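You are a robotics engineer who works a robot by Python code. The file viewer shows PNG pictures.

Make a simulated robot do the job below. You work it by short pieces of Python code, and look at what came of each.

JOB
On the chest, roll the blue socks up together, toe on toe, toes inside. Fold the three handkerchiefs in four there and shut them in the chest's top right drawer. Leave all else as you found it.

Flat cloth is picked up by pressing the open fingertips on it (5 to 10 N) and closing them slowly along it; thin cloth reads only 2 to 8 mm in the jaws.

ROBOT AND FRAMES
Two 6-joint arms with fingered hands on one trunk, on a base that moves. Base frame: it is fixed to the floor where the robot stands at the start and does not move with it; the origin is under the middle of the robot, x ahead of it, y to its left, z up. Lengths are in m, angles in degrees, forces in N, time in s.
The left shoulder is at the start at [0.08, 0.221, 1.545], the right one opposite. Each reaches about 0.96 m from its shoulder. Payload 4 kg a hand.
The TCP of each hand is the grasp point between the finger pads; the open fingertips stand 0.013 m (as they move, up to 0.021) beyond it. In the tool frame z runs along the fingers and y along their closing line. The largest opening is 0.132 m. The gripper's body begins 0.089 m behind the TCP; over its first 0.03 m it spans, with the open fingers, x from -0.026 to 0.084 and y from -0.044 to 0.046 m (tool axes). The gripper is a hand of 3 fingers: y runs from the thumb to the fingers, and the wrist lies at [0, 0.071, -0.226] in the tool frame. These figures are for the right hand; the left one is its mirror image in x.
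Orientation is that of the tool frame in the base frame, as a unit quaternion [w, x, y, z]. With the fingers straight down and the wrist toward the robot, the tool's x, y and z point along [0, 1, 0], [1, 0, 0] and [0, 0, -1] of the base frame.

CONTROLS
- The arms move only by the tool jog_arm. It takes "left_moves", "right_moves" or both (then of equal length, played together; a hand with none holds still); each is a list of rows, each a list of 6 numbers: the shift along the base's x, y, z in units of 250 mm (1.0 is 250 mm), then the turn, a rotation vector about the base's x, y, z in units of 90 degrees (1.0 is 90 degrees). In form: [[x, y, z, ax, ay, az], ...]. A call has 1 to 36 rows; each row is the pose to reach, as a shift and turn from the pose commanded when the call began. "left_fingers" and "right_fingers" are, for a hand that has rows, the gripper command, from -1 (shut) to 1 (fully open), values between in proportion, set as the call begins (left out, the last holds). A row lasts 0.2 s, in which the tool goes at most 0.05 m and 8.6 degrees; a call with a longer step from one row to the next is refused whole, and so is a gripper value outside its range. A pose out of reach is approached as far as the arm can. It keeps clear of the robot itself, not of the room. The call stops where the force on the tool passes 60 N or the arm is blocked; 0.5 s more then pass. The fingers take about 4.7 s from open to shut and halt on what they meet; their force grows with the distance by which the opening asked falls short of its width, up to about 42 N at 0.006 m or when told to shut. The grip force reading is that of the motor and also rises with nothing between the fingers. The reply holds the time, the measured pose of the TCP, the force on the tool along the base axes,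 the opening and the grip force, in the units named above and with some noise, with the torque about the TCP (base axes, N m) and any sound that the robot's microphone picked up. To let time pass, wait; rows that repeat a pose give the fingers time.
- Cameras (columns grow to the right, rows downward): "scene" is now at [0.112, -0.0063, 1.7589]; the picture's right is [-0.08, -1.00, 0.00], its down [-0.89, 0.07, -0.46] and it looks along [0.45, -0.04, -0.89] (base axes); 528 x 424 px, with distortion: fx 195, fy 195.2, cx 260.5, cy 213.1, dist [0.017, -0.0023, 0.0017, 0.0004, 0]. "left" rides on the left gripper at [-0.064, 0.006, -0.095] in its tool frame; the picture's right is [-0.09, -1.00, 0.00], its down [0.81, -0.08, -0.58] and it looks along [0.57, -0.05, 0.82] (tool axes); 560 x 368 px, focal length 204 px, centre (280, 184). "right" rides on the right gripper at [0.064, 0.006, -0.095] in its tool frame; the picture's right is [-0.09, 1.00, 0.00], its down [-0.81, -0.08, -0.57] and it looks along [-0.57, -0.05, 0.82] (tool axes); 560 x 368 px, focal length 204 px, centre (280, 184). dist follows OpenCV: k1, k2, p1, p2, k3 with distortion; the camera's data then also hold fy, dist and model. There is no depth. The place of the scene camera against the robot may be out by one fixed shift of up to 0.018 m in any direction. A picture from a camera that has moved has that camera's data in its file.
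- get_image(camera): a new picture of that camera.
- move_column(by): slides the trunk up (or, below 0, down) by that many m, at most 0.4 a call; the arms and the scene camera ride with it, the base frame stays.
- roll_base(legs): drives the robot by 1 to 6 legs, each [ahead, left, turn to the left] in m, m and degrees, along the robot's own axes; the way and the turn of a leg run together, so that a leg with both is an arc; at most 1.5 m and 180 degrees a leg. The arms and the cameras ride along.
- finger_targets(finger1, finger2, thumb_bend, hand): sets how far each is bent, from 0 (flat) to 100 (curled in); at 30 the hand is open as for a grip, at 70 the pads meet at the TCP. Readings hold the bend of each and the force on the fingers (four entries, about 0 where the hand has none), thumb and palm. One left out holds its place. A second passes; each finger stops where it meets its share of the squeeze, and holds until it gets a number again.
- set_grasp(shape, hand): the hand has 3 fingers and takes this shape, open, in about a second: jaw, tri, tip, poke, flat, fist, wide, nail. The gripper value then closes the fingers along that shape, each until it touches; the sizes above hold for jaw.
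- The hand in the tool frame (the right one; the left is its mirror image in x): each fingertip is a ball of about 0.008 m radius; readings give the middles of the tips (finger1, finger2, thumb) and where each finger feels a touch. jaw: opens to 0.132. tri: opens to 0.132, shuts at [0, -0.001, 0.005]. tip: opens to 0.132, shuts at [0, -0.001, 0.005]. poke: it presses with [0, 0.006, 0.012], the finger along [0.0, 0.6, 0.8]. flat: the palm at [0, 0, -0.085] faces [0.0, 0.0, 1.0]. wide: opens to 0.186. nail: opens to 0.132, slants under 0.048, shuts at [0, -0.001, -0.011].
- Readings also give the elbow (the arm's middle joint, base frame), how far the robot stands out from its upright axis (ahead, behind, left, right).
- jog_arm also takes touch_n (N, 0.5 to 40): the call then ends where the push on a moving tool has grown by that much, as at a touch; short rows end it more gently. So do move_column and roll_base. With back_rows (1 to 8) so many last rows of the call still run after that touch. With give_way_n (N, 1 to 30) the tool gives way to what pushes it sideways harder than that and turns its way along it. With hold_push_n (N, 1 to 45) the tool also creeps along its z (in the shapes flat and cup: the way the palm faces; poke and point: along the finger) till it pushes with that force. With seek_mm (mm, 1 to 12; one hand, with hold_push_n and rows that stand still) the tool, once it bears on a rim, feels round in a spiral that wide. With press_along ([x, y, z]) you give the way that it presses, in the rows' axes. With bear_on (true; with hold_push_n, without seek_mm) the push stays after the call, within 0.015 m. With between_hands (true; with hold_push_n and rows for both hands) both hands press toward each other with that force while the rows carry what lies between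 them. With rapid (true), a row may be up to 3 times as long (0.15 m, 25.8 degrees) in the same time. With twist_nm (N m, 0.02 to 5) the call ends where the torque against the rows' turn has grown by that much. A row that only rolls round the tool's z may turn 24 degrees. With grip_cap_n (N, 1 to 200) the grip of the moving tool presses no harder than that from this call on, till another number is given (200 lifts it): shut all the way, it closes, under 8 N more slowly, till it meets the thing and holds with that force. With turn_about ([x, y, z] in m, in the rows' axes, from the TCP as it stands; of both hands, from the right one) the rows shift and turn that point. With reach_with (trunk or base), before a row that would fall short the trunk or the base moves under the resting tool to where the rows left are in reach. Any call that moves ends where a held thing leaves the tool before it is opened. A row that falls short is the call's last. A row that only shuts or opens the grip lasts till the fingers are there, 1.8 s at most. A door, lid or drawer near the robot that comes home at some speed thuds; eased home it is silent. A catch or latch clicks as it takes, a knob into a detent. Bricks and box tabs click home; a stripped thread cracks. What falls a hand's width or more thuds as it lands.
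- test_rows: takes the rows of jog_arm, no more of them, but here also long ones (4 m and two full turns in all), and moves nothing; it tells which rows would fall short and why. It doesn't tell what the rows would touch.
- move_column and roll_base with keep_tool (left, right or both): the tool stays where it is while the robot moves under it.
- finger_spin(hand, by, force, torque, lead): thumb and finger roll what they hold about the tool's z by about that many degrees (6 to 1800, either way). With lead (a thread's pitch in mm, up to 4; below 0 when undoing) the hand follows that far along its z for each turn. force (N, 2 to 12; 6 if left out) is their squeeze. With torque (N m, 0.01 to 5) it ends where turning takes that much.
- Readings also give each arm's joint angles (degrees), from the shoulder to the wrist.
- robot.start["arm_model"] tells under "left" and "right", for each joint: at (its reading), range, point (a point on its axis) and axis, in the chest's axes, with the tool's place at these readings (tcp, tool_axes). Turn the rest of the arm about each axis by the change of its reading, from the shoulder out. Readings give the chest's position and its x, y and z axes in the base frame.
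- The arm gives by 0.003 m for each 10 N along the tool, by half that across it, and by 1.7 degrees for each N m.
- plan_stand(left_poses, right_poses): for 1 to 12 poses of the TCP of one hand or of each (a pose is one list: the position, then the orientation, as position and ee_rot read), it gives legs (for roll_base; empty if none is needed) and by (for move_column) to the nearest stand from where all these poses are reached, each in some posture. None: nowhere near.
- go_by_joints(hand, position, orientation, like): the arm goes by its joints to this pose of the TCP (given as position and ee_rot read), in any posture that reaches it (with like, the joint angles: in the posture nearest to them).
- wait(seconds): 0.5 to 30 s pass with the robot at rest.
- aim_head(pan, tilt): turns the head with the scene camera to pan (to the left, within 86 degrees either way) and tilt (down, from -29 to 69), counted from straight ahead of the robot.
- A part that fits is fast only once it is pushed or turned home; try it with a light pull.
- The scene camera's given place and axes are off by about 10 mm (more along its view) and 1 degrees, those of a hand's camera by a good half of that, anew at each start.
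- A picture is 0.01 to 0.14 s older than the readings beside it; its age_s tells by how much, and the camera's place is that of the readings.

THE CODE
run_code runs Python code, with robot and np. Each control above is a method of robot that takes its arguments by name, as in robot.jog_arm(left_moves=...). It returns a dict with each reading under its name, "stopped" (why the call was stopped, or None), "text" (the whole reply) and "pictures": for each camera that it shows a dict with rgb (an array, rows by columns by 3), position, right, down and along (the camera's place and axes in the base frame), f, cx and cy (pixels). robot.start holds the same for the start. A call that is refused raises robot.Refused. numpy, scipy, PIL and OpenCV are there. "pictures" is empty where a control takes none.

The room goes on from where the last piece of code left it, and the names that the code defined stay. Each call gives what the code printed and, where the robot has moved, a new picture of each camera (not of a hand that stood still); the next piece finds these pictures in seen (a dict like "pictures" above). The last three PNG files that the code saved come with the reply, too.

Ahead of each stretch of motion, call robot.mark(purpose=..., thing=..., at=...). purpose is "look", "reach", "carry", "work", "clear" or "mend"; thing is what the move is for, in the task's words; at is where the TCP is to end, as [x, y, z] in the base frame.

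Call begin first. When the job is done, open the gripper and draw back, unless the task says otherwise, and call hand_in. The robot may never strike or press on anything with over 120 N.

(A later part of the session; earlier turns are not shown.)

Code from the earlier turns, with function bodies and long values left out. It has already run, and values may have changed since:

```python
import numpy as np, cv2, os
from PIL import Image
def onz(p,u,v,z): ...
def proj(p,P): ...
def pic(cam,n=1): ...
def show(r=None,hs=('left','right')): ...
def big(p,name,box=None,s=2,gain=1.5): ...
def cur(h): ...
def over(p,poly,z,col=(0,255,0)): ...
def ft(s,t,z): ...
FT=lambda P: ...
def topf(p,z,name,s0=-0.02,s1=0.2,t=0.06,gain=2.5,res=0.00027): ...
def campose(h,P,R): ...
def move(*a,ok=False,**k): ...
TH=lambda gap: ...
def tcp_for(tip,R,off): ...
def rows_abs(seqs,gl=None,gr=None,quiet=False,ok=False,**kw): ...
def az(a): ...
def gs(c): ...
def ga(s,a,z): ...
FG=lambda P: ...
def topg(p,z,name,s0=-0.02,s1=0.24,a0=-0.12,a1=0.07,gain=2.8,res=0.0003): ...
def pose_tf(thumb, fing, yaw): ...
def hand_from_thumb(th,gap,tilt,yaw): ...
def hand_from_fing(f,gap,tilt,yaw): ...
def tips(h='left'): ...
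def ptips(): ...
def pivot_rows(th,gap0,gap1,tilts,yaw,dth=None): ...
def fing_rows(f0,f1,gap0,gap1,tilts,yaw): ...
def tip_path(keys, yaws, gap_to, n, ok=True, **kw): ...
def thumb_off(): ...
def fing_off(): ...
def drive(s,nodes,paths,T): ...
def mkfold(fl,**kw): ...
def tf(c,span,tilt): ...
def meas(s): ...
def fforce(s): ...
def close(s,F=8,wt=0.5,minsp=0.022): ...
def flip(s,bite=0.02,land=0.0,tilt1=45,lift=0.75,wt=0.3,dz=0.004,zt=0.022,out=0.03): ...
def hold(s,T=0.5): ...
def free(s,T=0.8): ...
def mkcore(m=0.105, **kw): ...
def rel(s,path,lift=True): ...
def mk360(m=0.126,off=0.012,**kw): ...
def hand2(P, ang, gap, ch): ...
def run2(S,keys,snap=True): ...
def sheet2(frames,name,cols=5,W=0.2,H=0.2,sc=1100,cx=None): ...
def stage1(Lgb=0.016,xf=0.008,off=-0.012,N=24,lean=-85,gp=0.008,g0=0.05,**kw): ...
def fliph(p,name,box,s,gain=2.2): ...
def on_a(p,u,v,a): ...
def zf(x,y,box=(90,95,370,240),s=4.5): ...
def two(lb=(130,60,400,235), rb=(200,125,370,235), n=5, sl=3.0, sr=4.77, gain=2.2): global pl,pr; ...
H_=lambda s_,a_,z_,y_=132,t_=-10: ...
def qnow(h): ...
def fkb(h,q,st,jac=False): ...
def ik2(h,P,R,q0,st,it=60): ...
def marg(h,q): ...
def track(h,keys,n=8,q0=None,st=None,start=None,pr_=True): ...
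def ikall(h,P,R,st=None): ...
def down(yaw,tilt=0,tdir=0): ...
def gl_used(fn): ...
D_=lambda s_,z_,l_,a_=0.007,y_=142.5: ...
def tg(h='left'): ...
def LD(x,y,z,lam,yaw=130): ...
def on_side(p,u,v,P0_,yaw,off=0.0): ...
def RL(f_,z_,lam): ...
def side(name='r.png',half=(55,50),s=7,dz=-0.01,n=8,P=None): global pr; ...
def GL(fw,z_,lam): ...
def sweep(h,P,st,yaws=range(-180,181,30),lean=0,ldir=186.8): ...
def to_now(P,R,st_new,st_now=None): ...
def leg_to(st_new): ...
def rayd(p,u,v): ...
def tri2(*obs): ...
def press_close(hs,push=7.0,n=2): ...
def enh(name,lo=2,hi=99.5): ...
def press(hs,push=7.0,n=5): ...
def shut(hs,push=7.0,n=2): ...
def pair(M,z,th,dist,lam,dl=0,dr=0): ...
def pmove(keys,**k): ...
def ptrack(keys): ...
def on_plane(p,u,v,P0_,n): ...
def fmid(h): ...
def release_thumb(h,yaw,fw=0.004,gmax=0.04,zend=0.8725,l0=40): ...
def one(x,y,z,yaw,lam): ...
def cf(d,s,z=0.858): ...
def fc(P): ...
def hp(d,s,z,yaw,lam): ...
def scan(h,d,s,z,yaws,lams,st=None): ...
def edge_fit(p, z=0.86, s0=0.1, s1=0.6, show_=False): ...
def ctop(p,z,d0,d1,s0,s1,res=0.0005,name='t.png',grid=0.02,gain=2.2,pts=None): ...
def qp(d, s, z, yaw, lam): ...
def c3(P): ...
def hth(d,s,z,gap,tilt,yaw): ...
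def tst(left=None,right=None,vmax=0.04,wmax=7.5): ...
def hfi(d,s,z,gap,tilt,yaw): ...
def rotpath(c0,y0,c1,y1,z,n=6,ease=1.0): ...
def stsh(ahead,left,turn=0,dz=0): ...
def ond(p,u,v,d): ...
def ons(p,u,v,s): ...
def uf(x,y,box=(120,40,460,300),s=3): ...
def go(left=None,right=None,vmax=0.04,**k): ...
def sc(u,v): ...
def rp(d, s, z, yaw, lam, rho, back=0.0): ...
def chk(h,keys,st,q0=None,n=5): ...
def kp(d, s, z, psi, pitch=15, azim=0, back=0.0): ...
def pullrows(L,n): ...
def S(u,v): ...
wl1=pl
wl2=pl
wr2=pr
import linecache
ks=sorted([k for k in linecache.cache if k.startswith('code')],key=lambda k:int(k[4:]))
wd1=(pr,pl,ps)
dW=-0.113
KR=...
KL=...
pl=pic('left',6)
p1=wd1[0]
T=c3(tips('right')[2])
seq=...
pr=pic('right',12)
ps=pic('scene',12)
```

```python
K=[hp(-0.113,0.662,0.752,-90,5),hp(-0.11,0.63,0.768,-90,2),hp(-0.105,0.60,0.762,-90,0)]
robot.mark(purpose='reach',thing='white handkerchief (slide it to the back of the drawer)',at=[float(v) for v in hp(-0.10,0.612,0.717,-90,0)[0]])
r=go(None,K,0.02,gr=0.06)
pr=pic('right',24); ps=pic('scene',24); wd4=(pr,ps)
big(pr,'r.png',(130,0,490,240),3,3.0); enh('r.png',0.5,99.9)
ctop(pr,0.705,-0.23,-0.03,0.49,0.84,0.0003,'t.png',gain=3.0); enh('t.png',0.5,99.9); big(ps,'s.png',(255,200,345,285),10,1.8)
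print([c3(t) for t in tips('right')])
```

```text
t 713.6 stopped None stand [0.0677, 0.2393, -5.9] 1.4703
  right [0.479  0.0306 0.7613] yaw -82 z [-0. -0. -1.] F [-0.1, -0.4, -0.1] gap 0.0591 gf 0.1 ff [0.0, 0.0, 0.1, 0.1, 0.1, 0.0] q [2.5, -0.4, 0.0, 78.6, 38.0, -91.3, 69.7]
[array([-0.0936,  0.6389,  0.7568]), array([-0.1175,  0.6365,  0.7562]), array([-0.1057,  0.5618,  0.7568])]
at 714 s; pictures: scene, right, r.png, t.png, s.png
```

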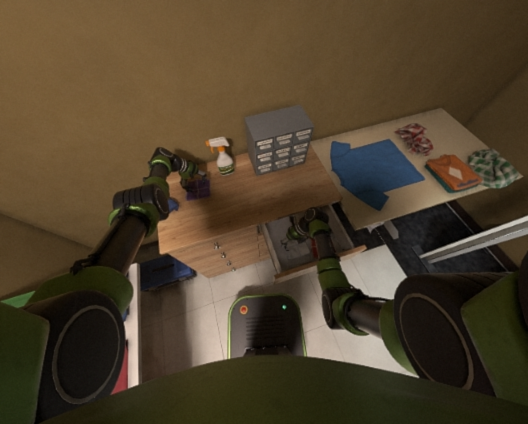

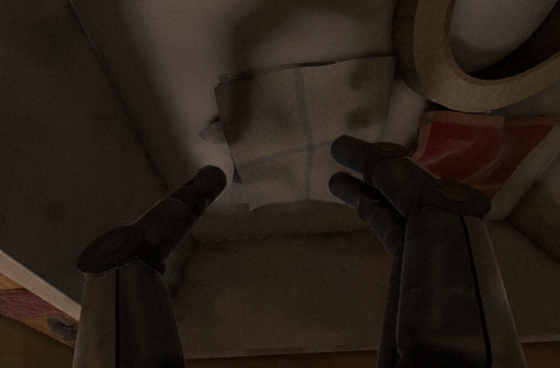

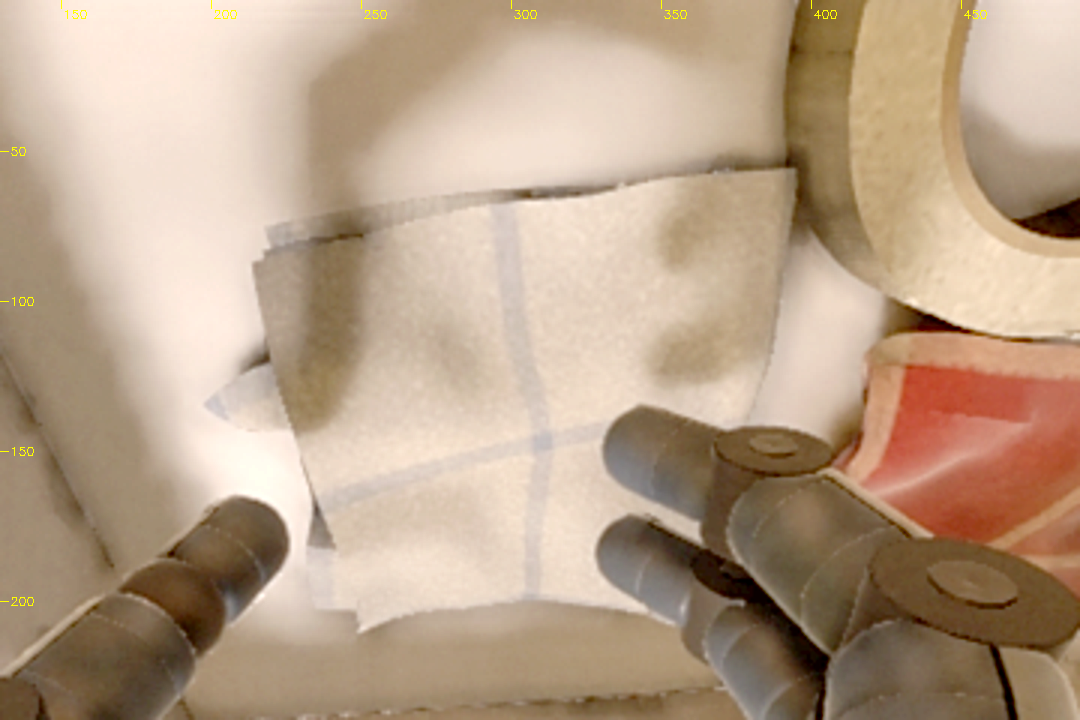

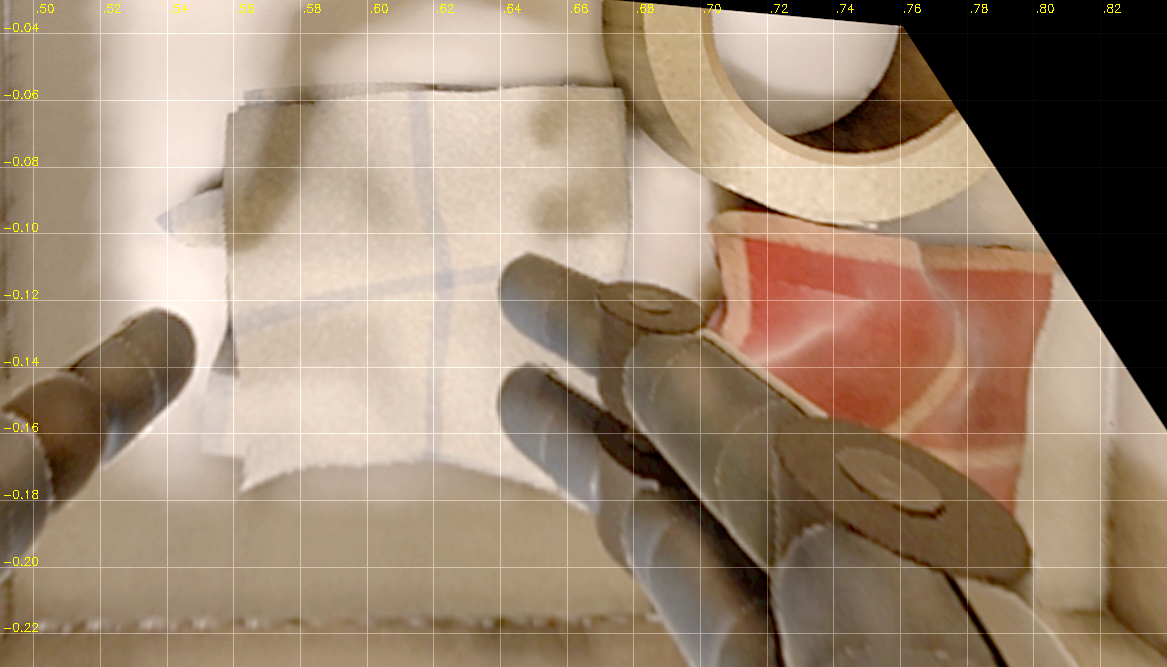

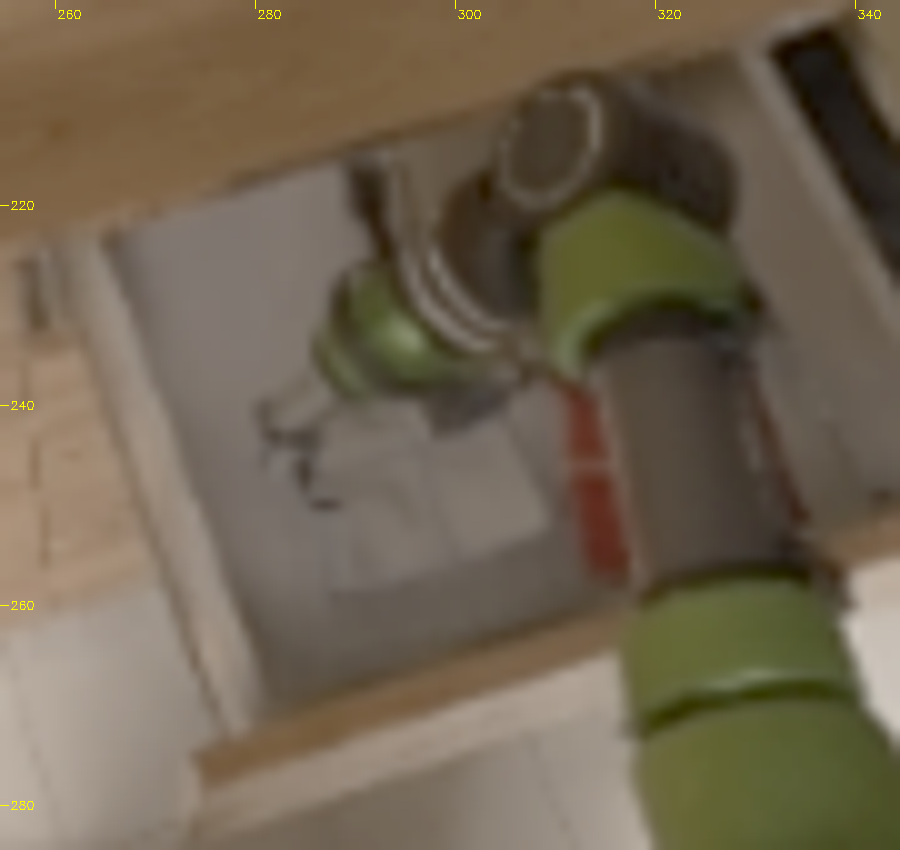

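```python
def picf(cam,n):
    ps_=[robot.get_image(camera=cam)['pictures'][cam] for i in range(n)]
    p=dict(ps_[-1]); p['f32']=np.mean([q['rgb'].astype(np.float32) for q in ps_],0); p['rgb']=p['f32'].round().astype(np.uint8); return p
def zoomf(p,name,box,s,sat=2.0,lo=0.5,hi=99.8):
    im=p['f32'][box[1]:box[3],box[0]:box[2]].copy()
    im=im/im.reshape(-1,3).mean(0)*im.mean()
    g_=im.mean(2,keepdims=True); im=g_+(im-g_)*sat
    im=cv2.resize(im,None,fx=s,fy=s,interpolation=cv2.INTER_CUBIC)
    a_,b_=np.percentile(g_,[lo,hi]); a=np.clip((im-a_)/(b_-a_)*235+10,0,255).astype(np.uint8).copy()
    for u in range((box[0]//20+1)*20,box[2],20):
        c=int((u-box[0]+.5)*s); cv2.line(a,(c,0),(c,8),(255,255,0),1); cv2.putText(a,str(u),(c+2,18),0,0.4,(255,255,0),1)
    for v in range((box[1]//20+1)*20,box[3],20):
        c=int((v-box[1]+.5)*s); cv2.line(a,(0,c),(8,c),(255,255,0),1); cv2.putText(a,str(v),(10,c+4),0,0.4,(255,255,0),1)
    Image.fromarray(a).save(name)
pr=picf('right',60); wd5=pr
zoomf(pr,'r.png',(185,55,325,220),6.5,3.0)
zoomf(pr,'r2.png',(190,65,260,155),11,3.0)
big(wl2,'l.png',(225,150,325,290),7,2.2); enh('l.png',0.5,99.8)
```

```text
at 714 s; pictures: r.png, r2.png, l.png
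```

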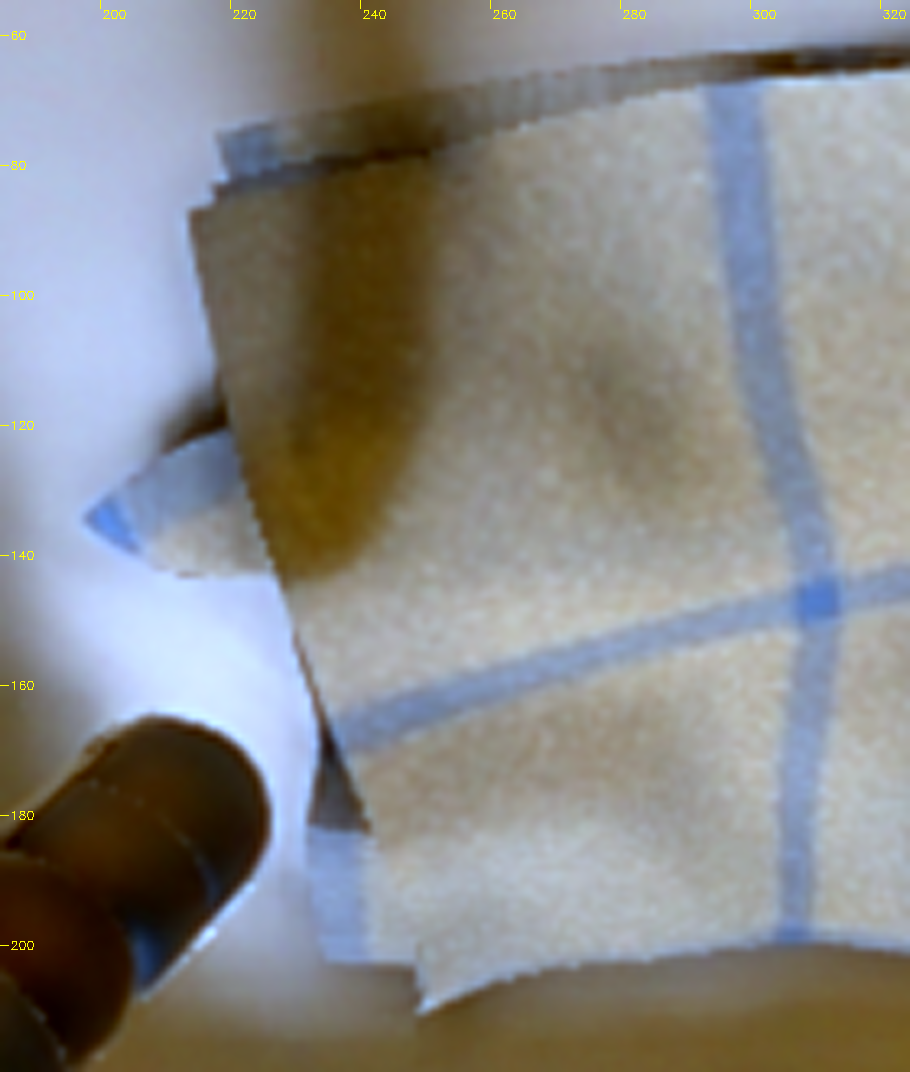

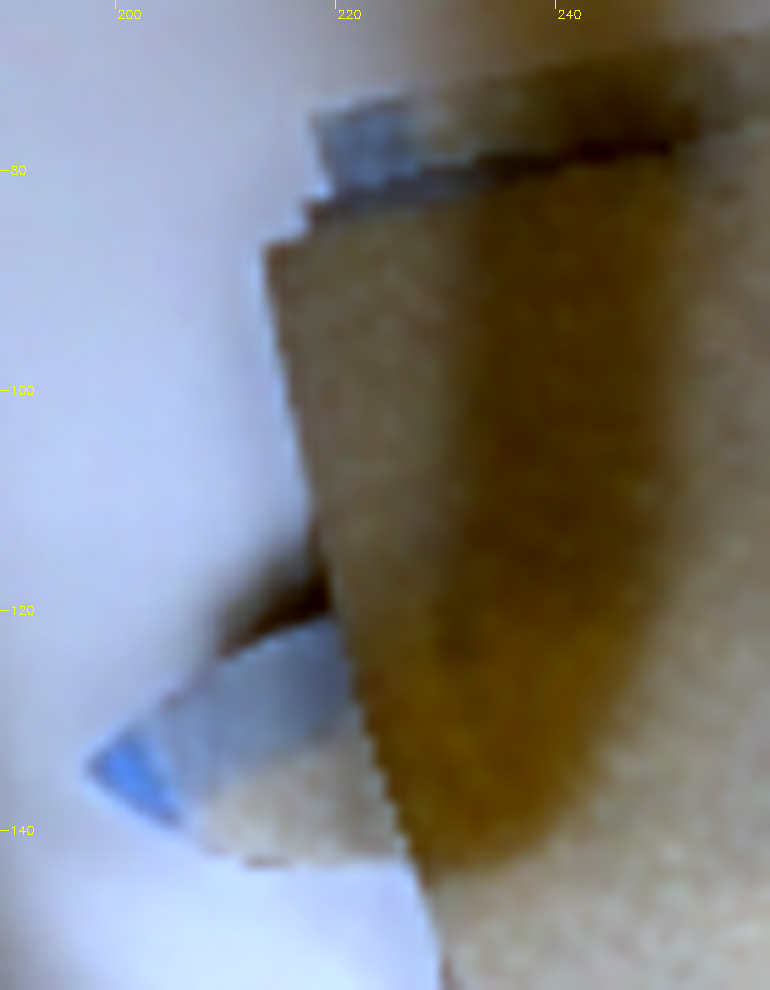

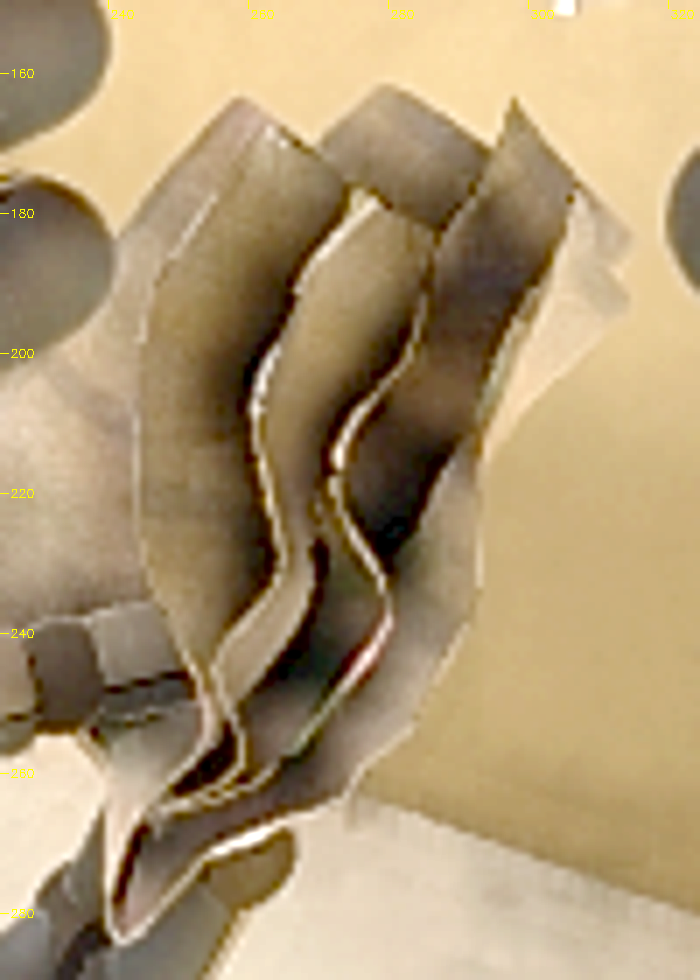

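```python
print([ (j['at'],j['range']) for j in robot.start['arm_model']['right']['joints']] if 'joints' in robot.start['arm_model']['right'] else robot.start['arm_model']['right'])
print([proj(wd5,t).round(1) for t in tips('right')])
for nm,(u,v,z) in {'tip':(197.5,134,0.703),'tipbase_far':(220,121,0.707),'tipbase_near':(226,143,0.704),'A':(213.5,87,0.712),'B':(217,83,0.708),'D':(218,75,0.703),'nearD':(235,203,0.704),'nearA':(249,210,0.714),'pleat':(232,181,0.706),'fold_far':(394,56,0.708),'Aedge':(224,135,0.713)}.items():
    print(nm,c3(onz(wd5,u+2.2,v+3.6,z)))
K=[hp(-0.112,0.59,0.765,-115,0),hp(-0.12,0.57,0.755,-145,0),hp(-0.123,0.556,0.74,-168,0),hp(-0.123,0.556,0.717,-168,0),hp(-0.105,0.553,0.717,-170,0),hp(-0.055,0.60,0.717,-170,0)]
o=track('right',K); print(tst(None,K))
K=[rp(-0.115,0.59,0.765,-50,0,5),rp(-0.12,0.57,0.755,-15,0,15),rp(-0.123,0.556,0.74,15,0,20),rp(-0.123,0.556,0.717,15,0,20)]
o=track('right',K); print(tst(None,K))
```

```text
{'at': [-1.66, 11.88, 0.0, 62.56, 1.16, -114.33, 1.72], 'range': [[-107.0, 107.0], [-66.0, 124.0], [0.0, 0.0], [2.0, 147.0], [-164.0, 164.0], [-115.0, 115.0], [-172.0, 172.0]], 'point': [[0.0765, -0.2206, 0.1039], [0.0768, -0.2206, 0.0003], [0.1002, -0.22, -0.1097], [0.1918, -0.2174, -0.3586], [0.2872, -0.2146, -0.4243], [0.5113, -0.2081, -0.4862], [0.4665, -0.2081, -0.54]], 'axis': [[0.0021, -0.0001, -1.0], [0.0289, -0.9996, 0.0002], [0.0, 0.0, 0.0], [0.0289, -0.9996, 0.0002], [0.9635, 0.0278, -0.2662], [0.0235, -0.9995, -0.0193], [-0.6399, -0.0002, -0.7685]], 'slides': [False, False, False, False, False, False, False], 'tcp': [0.4414, -0.2081, -0.7121], 'tool_axes': [[-0.0004, 1.0, 0.0001], [1.0, 0.0004, 0.0038], [0.0038, 0.0001, -1.0]]}
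[array([[351.6, 151.2]]), array([[343. , 187.1]]), array([[215.9, 180.8]])]
tip [-0.0989  0.5367  0.703 ]
tipbase_far [-0.089   0.5582  0.707 ]
tipbase_near [-0.108   0.5576  0.704 ]
A [-0.065   0.5613  0.712 ]
B [-0.0635  0.563   0.708 ]
D [-0.0594  0.5635  0.703 ]
nearD [-0.1718  0.5513  0.704 ]
nearA [-0.173   0.5662  0.714 ]
pleat [-0.144   0.5548  0.706 ]
fold_far [-0.0584  0.6761  0.708 ]
Aedge [-0.0977  0.5604  0.713 ]
   right [0.471 0.04  0.765] [  1  -6  85  41 -75  90] err 0.000 dq 3 margin 26 elbow [0.13 0.01 1.09] wrist [ 0.45 -0.03  0.99]
   right [0.461 0.059 0.755] [ -5 -13  89  35 -51 120] err 0.000 dq 5 margin 42 elbow [0.08 0.01 1.1 ] wrist [0.41 0.01 0.98]
   right [0.456 0.072 0.74 ] [-13 -14  88  14 -35 158] err 0.000 dq 6 margin 14 elbow [0.07 0.01 1.1 ] wrist [0.39 0.05 0.97]
   right [0.456 0.072 0.717] [-13 -13  82  16 -31 156] err 0.000 dq 1 margin 14 elbow [0.08 0.01 1.1 ] wrist [0.39 0.05 0.94]
   right [0.473 0.078 0.717] [-15 -10  80  12 -31 162] err 0.000 dq 1 margin 10 elbow [0.1  0.01 1.09] wrist [0.41 0.06 0.94]
   right [0.529 0.038 0.717] [ -6  -2  72  21 -33 148] err 0.000 dq 2 margin 12 elbow [0.15 0.01 1.09] wrist [0.46 0.02 0.94]
every row is in reach
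   right [0.468 0.039 0.77 ] [   0    2   77   27 -109   36] err 0.000 dq 4 margin 6 elbow [0.18 0.01 1.1 ] wrist [ 0.51 -0.02  0.99]
   right [0.46  0.057 0.76 ] [  -3    6   70   15 -115   -1] err 0.000 dq 5 margin 0 elbow [0.2  0.01 1.1 ] wrist [ 0.52 -0.01  0.98]
   right [0.456 0.07  0.745] [  -8   12   57    1 -113  -29] err 0.000 dq 4 margin -0 elbow [0.24 0.02 1.11] wrist [0.55 0.03 0.96]
   right [0.456 0.07  0.722] [  -8   15   49    1 -108  -29] err 0.000 dq 1 margin 2 elbow [0.26 0.02 1.12] wrist [0.55 0.03 0.93]
right hand would fall short: row 13, 14 (row 13: joint 5 at its end (1 is at the shoulder); short by 0.002 m and 3.0 degrees; another posture of the a
at 714 s; pictures: scene
```

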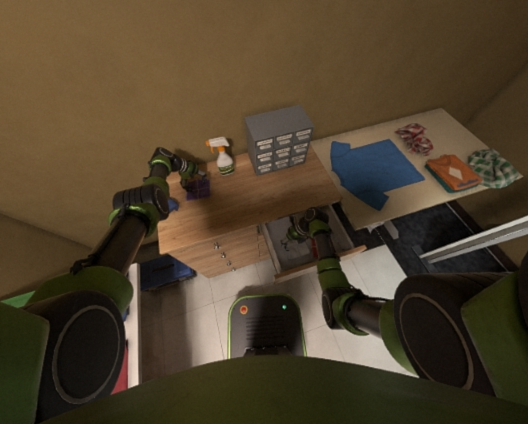

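```python
Pw=hth(-0.097,0.549,0.724,0.046,1.5,-161)
K=[hp(-0.112,0.588,0.763,-115,0),hp(-0.121,0.57,0.752,-145,0),Pw]
robot.mark(purpose='mend',thing='white handkerchief (stray corner)',at=[float(v) for v in hth(-0.097,0.549,0.711,0.046,1.5,-161)[0]])
r=go(None,K,0.03,gr=0.046)
pr=picf('right',30); wd6=pr
print([c3(t) for t in tips('right')],[proj(pr,t).round(1) for t in tips('right')])
zoomf(pr,'r.png',(150,30,420,240),4,2.5)
ctop(pr,0.704,-0.2,-0.03,0.50,0.70,0.00025,'t.png',gain=3.0,pts=[t*[1,1,0]+[0,0,0.704] for t in tips('right')]); enh('t.png',0.5,99.5)
```

```text
t 716.4 stopped None stand [0.0677, 0.2393, -5.9] 1.4703
  right [0.4524 0.0687 0.7286] yaw -153 z [-0.02 -0.01 -1.  ] F [0.1, -0.6, 0.3] gap 0.0451 gf 0.0 ff [0.0, 0.0, 0.1, 0.1, 0.0, 0.1] q [-11.4, -13.3, 0.0, 85.6, 22.1, -37.6, 145.0]
[array([-0.1512,  0.5797,  0.7246]), array([-0.1597,  0.5573,  0.7251]), array([-0.0955,  0.5481,  0.7235])] [array([[334.3, 151.5]]), array([[333.4, 188. ]]), array([[223.9, 179.3]])]
at 716 s; pictures: scene, right, r.png, t.png
```

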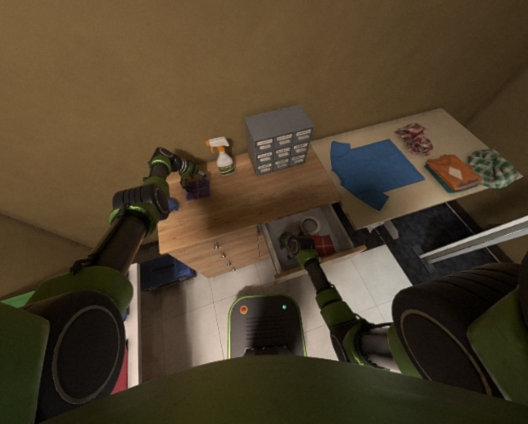

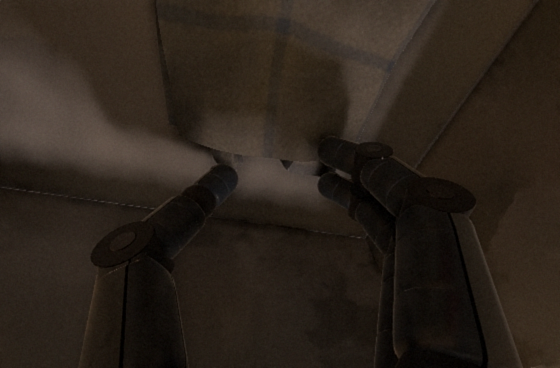

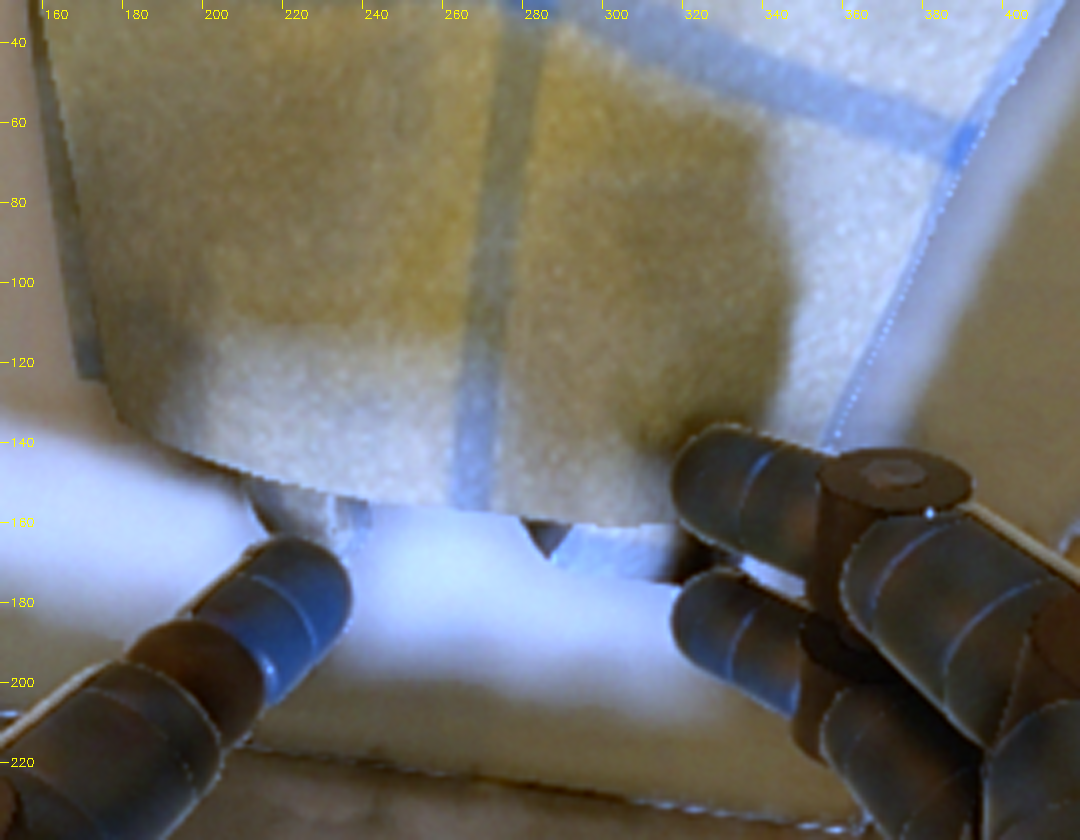

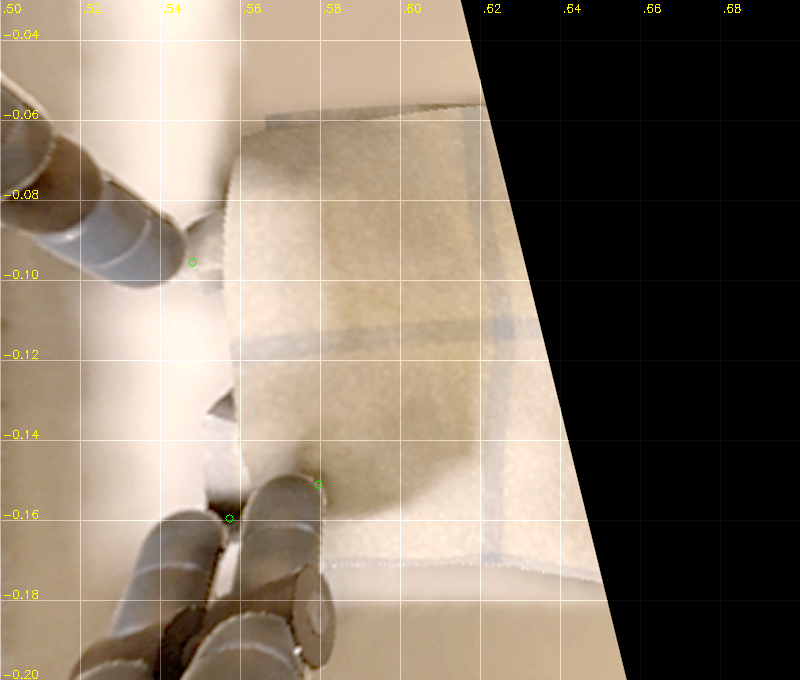

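```python
r=go(None,[hth(-0.096,0.549,0.7135,0.046,1.5,-161)],0.008,quiet=True)
press(['right'],4.0,3); show(hs=['right']); print([c3(t) for t in tips('right')])
pr=picf('right',16); zoomf(pr,'r.png',(150,30,420,240),4,2.5)
```

```text
pressed {'right': (0.7152, 3.3)}
t 718.3 stopped None stand [0.0677, 0.2393, -5.9] 1.4704
  right [0.4528 0.0681 0.7152] yaw -153 z [-0.02 -0.01 -1.  ] F [-0.3, -0.5, 3.3] gap 0.0454 gf 0.0 ff [0.0, 0.0, 0.0, 0.0, 0.0, 0.1] q [-11.3, -12.3, 0.0, 82.2, 23.3, -35.5, 143.4]
[array([-0.1509,  0.5803,  0.7112]), array([-0.1594,  0.558 ,  0.7117]), array([-0.0952,  0.5488,  0.7102])]
at 718 s; pictures: scene, right, r.png
```

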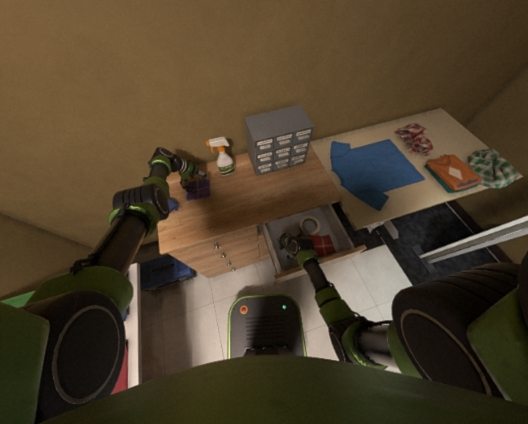

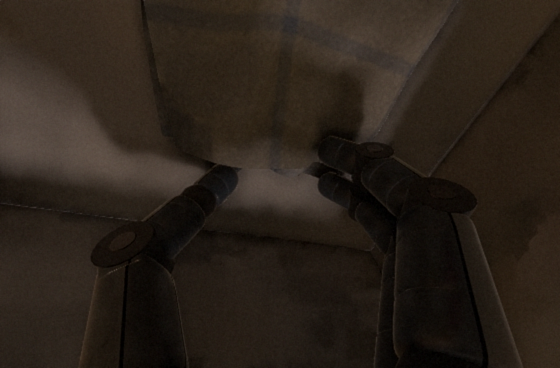

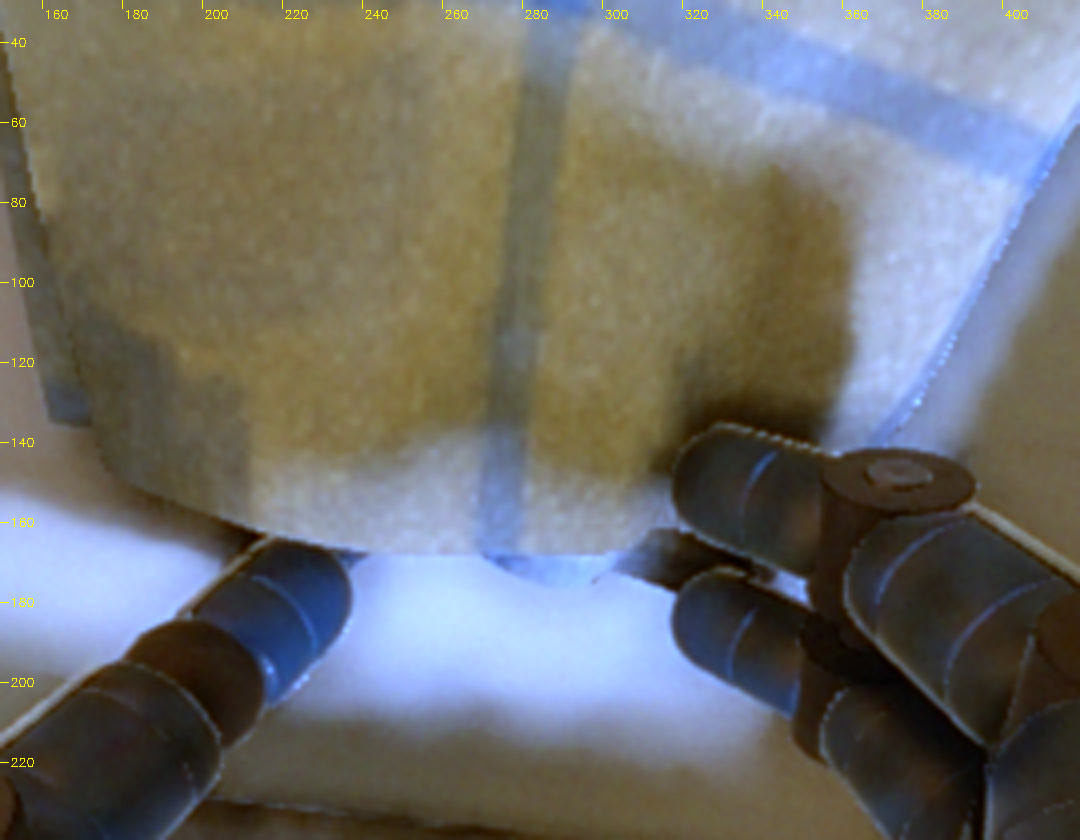

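```python
Fm=c3(fmid('right')); zf=Fm[2]-0.001
g0=0.0454; g1=0.080
gs=np.linspace(g0,g1,8)[1:]; ys=np.linspace(-161,-165,8)[1:]
seq=[hfi(Fm[0],Fm[1],zf,gp,1.3,y) for gp,y in zip(gs,ys)]
print(c3(cur('right')[0]),[c3(p) for p,_ in seq])
r=rows_abs({'right':seq},gr=g1,hold_push_n=4.0)
print([c3(t) for t in tips('right')])
pr=picf('right',24); zoomf(pr,'r.png',(100,30,420,240),3.4,2.5)
ctop(pr,0.706,-0.2,-0.03,0.50,0.70,0.00025,'t.png',gain=3.0,pts=[t*[1,1,0]+[0,0,0.706] for t in tips('right')]); enh('t.png',0.5,99.5)
```

```text
[-0.1263  0.5595  0.7152] [array([-0.1237,  0.5587,  0.7149]), array([-0.1213,  0.5583,  0.7148]), array([-0.1188,  0.5579,  0.7147]), array([-0.1163,  0.5576,  0.7147]), array([-0.1138,  0.5573,  0.7146]), array([-0.1113,  0.557 ,  0.7146]), array([-0.1088,  0.5568,  0.7145])]
t 720.4 stopped None stand [0.0677, 0.2393, -5.9] 1.4703
  right [0.4691 0.0732 0.7142] yaw -156 z [-0.02 -0.01 -1.  ] F [-1.9, -0.1, 4.7] gap 0.077 gf 0.1 ff [0.0, 0.0, 0.0, 0.1, 2.5, 0.0] q [-12.8, -9.8, 0.0, 80.0, 18.2, -34.1, 151.7]
  * right_touch: [-, -, [0.0009, -0.0535, 0.0125]]
[array([-0.1516,  0.5803,  0.7107]), array([-0.1586,  0.5582,  0.7112]), array([-0.0631,  0.5436,  0.7091])]
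at 720 s; pictures: scene, right, r.png, t.png
```

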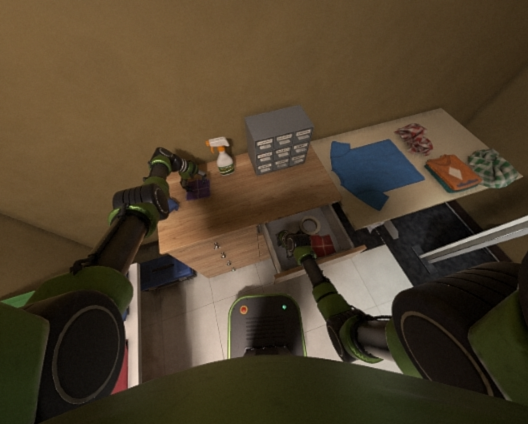

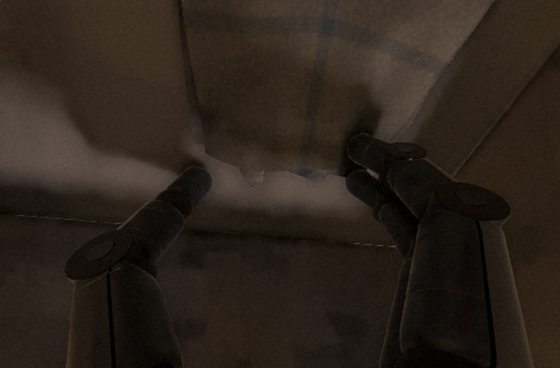

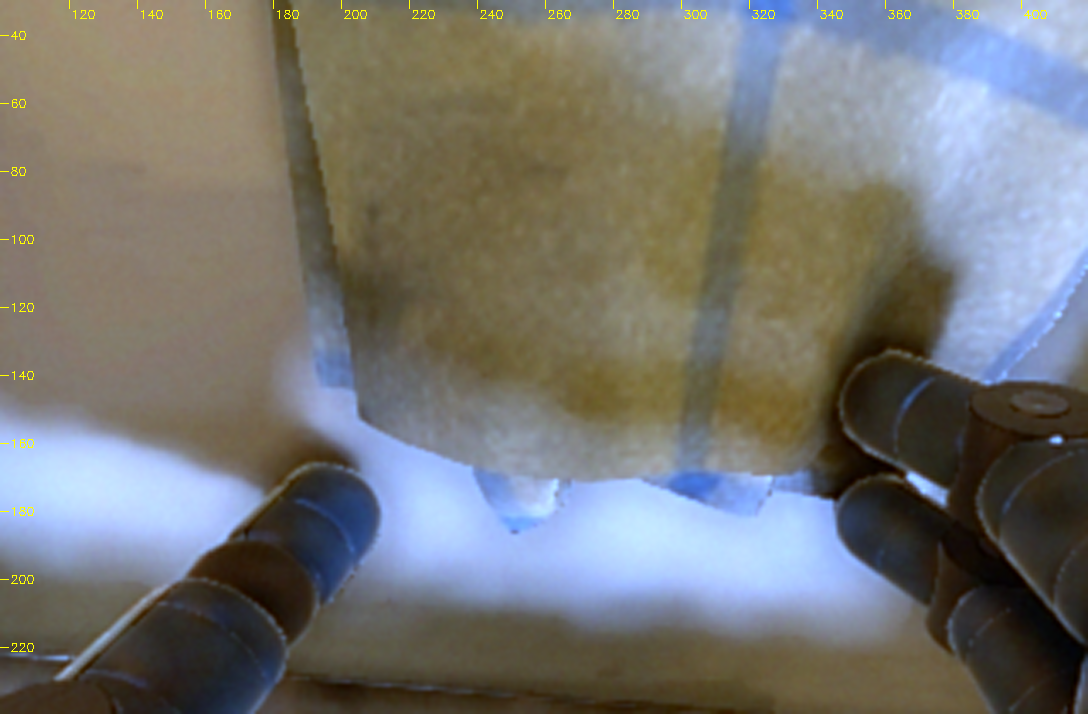

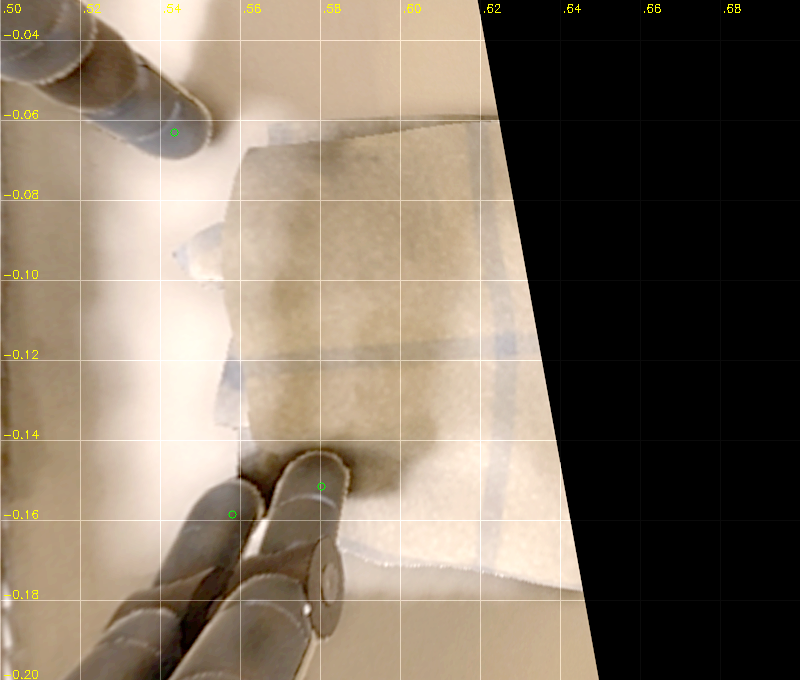

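```python
names=[]
for k,v in list(globals().items()):
    if isinstance(v,dict) and 'rgb' in v: names.append(k)
    elif isinstance(v,(tuple,list)) and len(v) and all(isinstance(x,dict) and 'rgb' in x for x in v): names.append(k+'[%d]'%len(v))
print(names)
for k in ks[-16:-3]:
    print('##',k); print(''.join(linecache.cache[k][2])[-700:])
```

```text
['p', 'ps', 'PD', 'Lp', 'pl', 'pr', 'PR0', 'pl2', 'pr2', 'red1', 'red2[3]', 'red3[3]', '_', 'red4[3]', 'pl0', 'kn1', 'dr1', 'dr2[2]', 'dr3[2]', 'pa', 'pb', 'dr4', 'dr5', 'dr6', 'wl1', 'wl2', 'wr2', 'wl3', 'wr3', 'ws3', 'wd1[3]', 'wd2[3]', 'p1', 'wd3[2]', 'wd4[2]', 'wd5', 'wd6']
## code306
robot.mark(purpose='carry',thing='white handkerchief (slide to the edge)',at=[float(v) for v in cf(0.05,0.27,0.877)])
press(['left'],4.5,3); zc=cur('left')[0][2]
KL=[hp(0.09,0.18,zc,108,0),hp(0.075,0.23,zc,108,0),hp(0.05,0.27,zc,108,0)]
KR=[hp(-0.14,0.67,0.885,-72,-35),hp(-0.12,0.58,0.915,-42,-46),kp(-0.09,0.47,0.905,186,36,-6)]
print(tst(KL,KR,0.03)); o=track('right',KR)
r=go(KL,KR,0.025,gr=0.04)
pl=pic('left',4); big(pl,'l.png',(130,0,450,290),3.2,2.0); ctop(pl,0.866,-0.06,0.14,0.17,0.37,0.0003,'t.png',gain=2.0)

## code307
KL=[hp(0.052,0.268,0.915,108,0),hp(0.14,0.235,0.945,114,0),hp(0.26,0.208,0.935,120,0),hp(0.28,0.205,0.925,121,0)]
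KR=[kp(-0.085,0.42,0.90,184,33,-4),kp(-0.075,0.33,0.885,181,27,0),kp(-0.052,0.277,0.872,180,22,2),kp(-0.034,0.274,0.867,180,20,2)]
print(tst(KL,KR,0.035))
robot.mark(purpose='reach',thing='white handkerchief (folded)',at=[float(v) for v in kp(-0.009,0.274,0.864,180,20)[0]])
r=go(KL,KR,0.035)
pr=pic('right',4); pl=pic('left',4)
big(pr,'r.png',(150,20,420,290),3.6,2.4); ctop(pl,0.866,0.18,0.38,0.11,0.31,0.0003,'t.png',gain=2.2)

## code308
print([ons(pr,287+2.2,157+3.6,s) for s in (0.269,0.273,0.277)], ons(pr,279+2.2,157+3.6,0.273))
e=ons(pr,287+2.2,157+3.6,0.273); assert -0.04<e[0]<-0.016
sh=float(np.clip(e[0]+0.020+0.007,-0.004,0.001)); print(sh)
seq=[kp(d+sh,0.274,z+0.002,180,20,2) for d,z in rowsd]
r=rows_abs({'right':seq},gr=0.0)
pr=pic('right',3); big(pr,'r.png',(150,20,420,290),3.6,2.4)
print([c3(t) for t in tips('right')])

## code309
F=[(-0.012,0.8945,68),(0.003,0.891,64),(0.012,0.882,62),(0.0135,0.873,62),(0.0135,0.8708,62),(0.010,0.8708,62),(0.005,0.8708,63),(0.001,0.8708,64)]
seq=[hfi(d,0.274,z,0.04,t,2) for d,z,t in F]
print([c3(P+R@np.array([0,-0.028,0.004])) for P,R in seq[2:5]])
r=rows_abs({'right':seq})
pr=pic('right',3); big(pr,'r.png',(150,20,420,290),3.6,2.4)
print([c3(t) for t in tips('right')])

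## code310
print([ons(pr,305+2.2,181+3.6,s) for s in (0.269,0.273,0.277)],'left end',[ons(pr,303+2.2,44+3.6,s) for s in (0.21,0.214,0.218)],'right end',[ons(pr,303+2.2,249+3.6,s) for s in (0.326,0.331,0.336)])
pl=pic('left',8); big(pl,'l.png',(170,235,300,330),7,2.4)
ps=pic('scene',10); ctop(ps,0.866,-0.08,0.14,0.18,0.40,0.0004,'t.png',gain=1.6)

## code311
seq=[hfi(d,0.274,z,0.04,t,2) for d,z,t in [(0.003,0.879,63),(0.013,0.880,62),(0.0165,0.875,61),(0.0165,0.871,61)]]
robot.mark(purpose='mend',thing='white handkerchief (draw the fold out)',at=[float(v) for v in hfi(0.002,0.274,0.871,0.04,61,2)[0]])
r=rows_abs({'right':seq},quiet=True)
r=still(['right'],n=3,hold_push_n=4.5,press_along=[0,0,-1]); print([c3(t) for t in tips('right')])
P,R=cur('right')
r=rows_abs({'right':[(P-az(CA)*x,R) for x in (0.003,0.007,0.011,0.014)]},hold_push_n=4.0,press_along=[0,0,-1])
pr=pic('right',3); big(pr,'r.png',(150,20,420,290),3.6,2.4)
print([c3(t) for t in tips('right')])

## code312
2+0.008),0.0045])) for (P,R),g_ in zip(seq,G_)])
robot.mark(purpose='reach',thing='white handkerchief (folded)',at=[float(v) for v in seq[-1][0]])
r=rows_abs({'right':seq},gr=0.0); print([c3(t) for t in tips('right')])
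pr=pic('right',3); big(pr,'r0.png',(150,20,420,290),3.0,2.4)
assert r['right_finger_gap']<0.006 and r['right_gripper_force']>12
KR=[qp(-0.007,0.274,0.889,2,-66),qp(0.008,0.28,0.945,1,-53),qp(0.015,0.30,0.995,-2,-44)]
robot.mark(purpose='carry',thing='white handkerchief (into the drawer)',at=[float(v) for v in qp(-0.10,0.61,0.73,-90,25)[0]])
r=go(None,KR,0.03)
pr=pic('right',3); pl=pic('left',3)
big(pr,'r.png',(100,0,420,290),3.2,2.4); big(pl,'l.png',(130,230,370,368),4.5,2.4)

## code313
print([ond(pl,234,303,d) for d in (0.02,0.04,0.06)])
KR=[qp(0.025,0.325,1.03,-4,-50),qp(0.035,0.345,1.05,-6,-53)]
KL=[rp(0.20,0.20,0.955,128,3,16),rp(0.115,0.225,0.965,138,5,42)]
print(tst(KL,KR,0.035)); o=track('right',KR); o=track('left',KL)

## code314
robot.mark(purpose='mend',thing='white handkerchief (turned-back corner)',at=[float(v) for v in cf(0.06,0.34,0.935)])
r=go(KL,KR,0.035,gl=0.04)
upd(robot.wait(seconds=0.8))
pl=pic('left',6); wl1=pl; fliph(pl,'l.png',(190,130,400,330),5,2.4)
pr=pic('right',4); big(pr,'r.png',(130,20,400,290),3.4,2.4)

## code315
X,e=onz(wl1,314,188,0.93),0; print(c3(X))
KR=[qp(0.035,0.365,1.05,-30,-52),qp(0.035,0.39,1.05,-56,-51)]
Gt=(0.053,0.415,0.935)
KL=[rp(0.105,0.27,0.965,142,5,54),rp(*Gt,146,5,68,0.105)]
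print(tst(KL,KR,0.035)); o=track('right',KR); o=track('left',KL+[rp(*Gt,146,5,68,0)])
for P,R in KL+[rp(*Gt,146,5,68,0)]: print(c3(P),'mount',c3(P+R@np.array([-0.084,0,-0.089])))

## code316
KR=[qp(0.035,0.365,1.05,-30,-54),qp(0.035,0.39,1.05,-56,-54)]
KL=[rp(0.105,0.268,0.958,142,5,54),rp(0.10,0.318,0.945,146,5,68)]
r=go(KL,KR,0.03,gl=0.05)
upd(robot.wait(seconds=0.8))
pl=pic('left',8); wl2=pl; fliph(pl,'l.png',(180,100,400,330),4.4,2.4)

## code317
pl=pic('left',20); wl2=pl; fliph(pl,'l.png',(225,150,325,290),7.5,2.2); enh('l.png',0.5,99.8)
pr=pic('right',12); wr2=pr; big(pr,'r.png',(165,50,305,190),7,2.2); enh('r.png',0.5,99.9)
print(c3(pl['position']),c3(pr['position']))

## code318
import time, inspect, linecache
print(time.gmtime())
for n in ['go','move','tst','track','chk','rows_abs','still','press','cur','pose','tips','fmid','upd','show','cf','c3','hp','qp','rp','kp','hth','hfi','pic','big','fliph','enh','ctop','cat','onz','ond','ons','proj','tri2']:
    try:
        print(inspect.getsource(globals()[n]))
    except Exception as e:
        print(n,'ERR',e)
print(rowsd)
at 720 s; pictures: none, as the robot has not moved
```

```python
def zoomp(p,name,box,s,sat=3.0,gam=1.0,flip=False,lo=0.5,hi=99.8,wb=None):
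    im=(p['f32'] if 'f32' in p else p['rgb'].astype(np.float32))[box[1]:box[3],box[0]:box[2]].copy()
    ref=im.reshape(-1,3).mean(0) if wb is None else p['rgb'][wb[1]:wb[3],wb[0]:wb[2]].reshape(-1,3).mean(0)
    im=im/ref*ref.mean()
    im=255*(np.clip(im,0,255)/255)**(1/gam)
    g_=im.mean(2,keepdims=True); im=g_+(im-g_)*sat
    im=cv2.resize(im.astype(np.float32),None,fx=s,fy=s,interpolation=cv2.INTER_CUBIC)
    a_,b_=np.percentile(g_,[lo,hi]); a=np.clip((im-a_)/(b_-a_)*235+10,0,255).astype(np.uint8).copy()
    for u in range((box[0]//10+1)*10,box[2],10):
        c=int((u-box[0]+.5)*s); cv2.line(a,(c,0),(c,8),(255,255,0),1); cv2.putText(a,str(u),(c+2,18),0,0.4,(255,255,0),1)
    for v in range((box[1]//10+1)*10,box[3],10):
        c=int((v-box[1]+.5)*s); cv2.line(a,(0,c),(8,c),(255,255,0),1); cv2.putText(a,str(v),(10,c+4),0,0.4,(255,255,0),1)
    Image.fromarray(a).save(name)
zoomp(wl2,'a.png',(240,152,322,245),11,2.5,2.0,wb=(250,200,258,230))
zoomp(wl1,'b.png',(250,150,370,300),7,2.5,2.0)
zoomp(wr2,'c.png',(165,50,265,160),9,2.5,2.0,wb=(215,90,235,110))
```

```text
at 720 s; pictures: a.png, b.png, c.png
```

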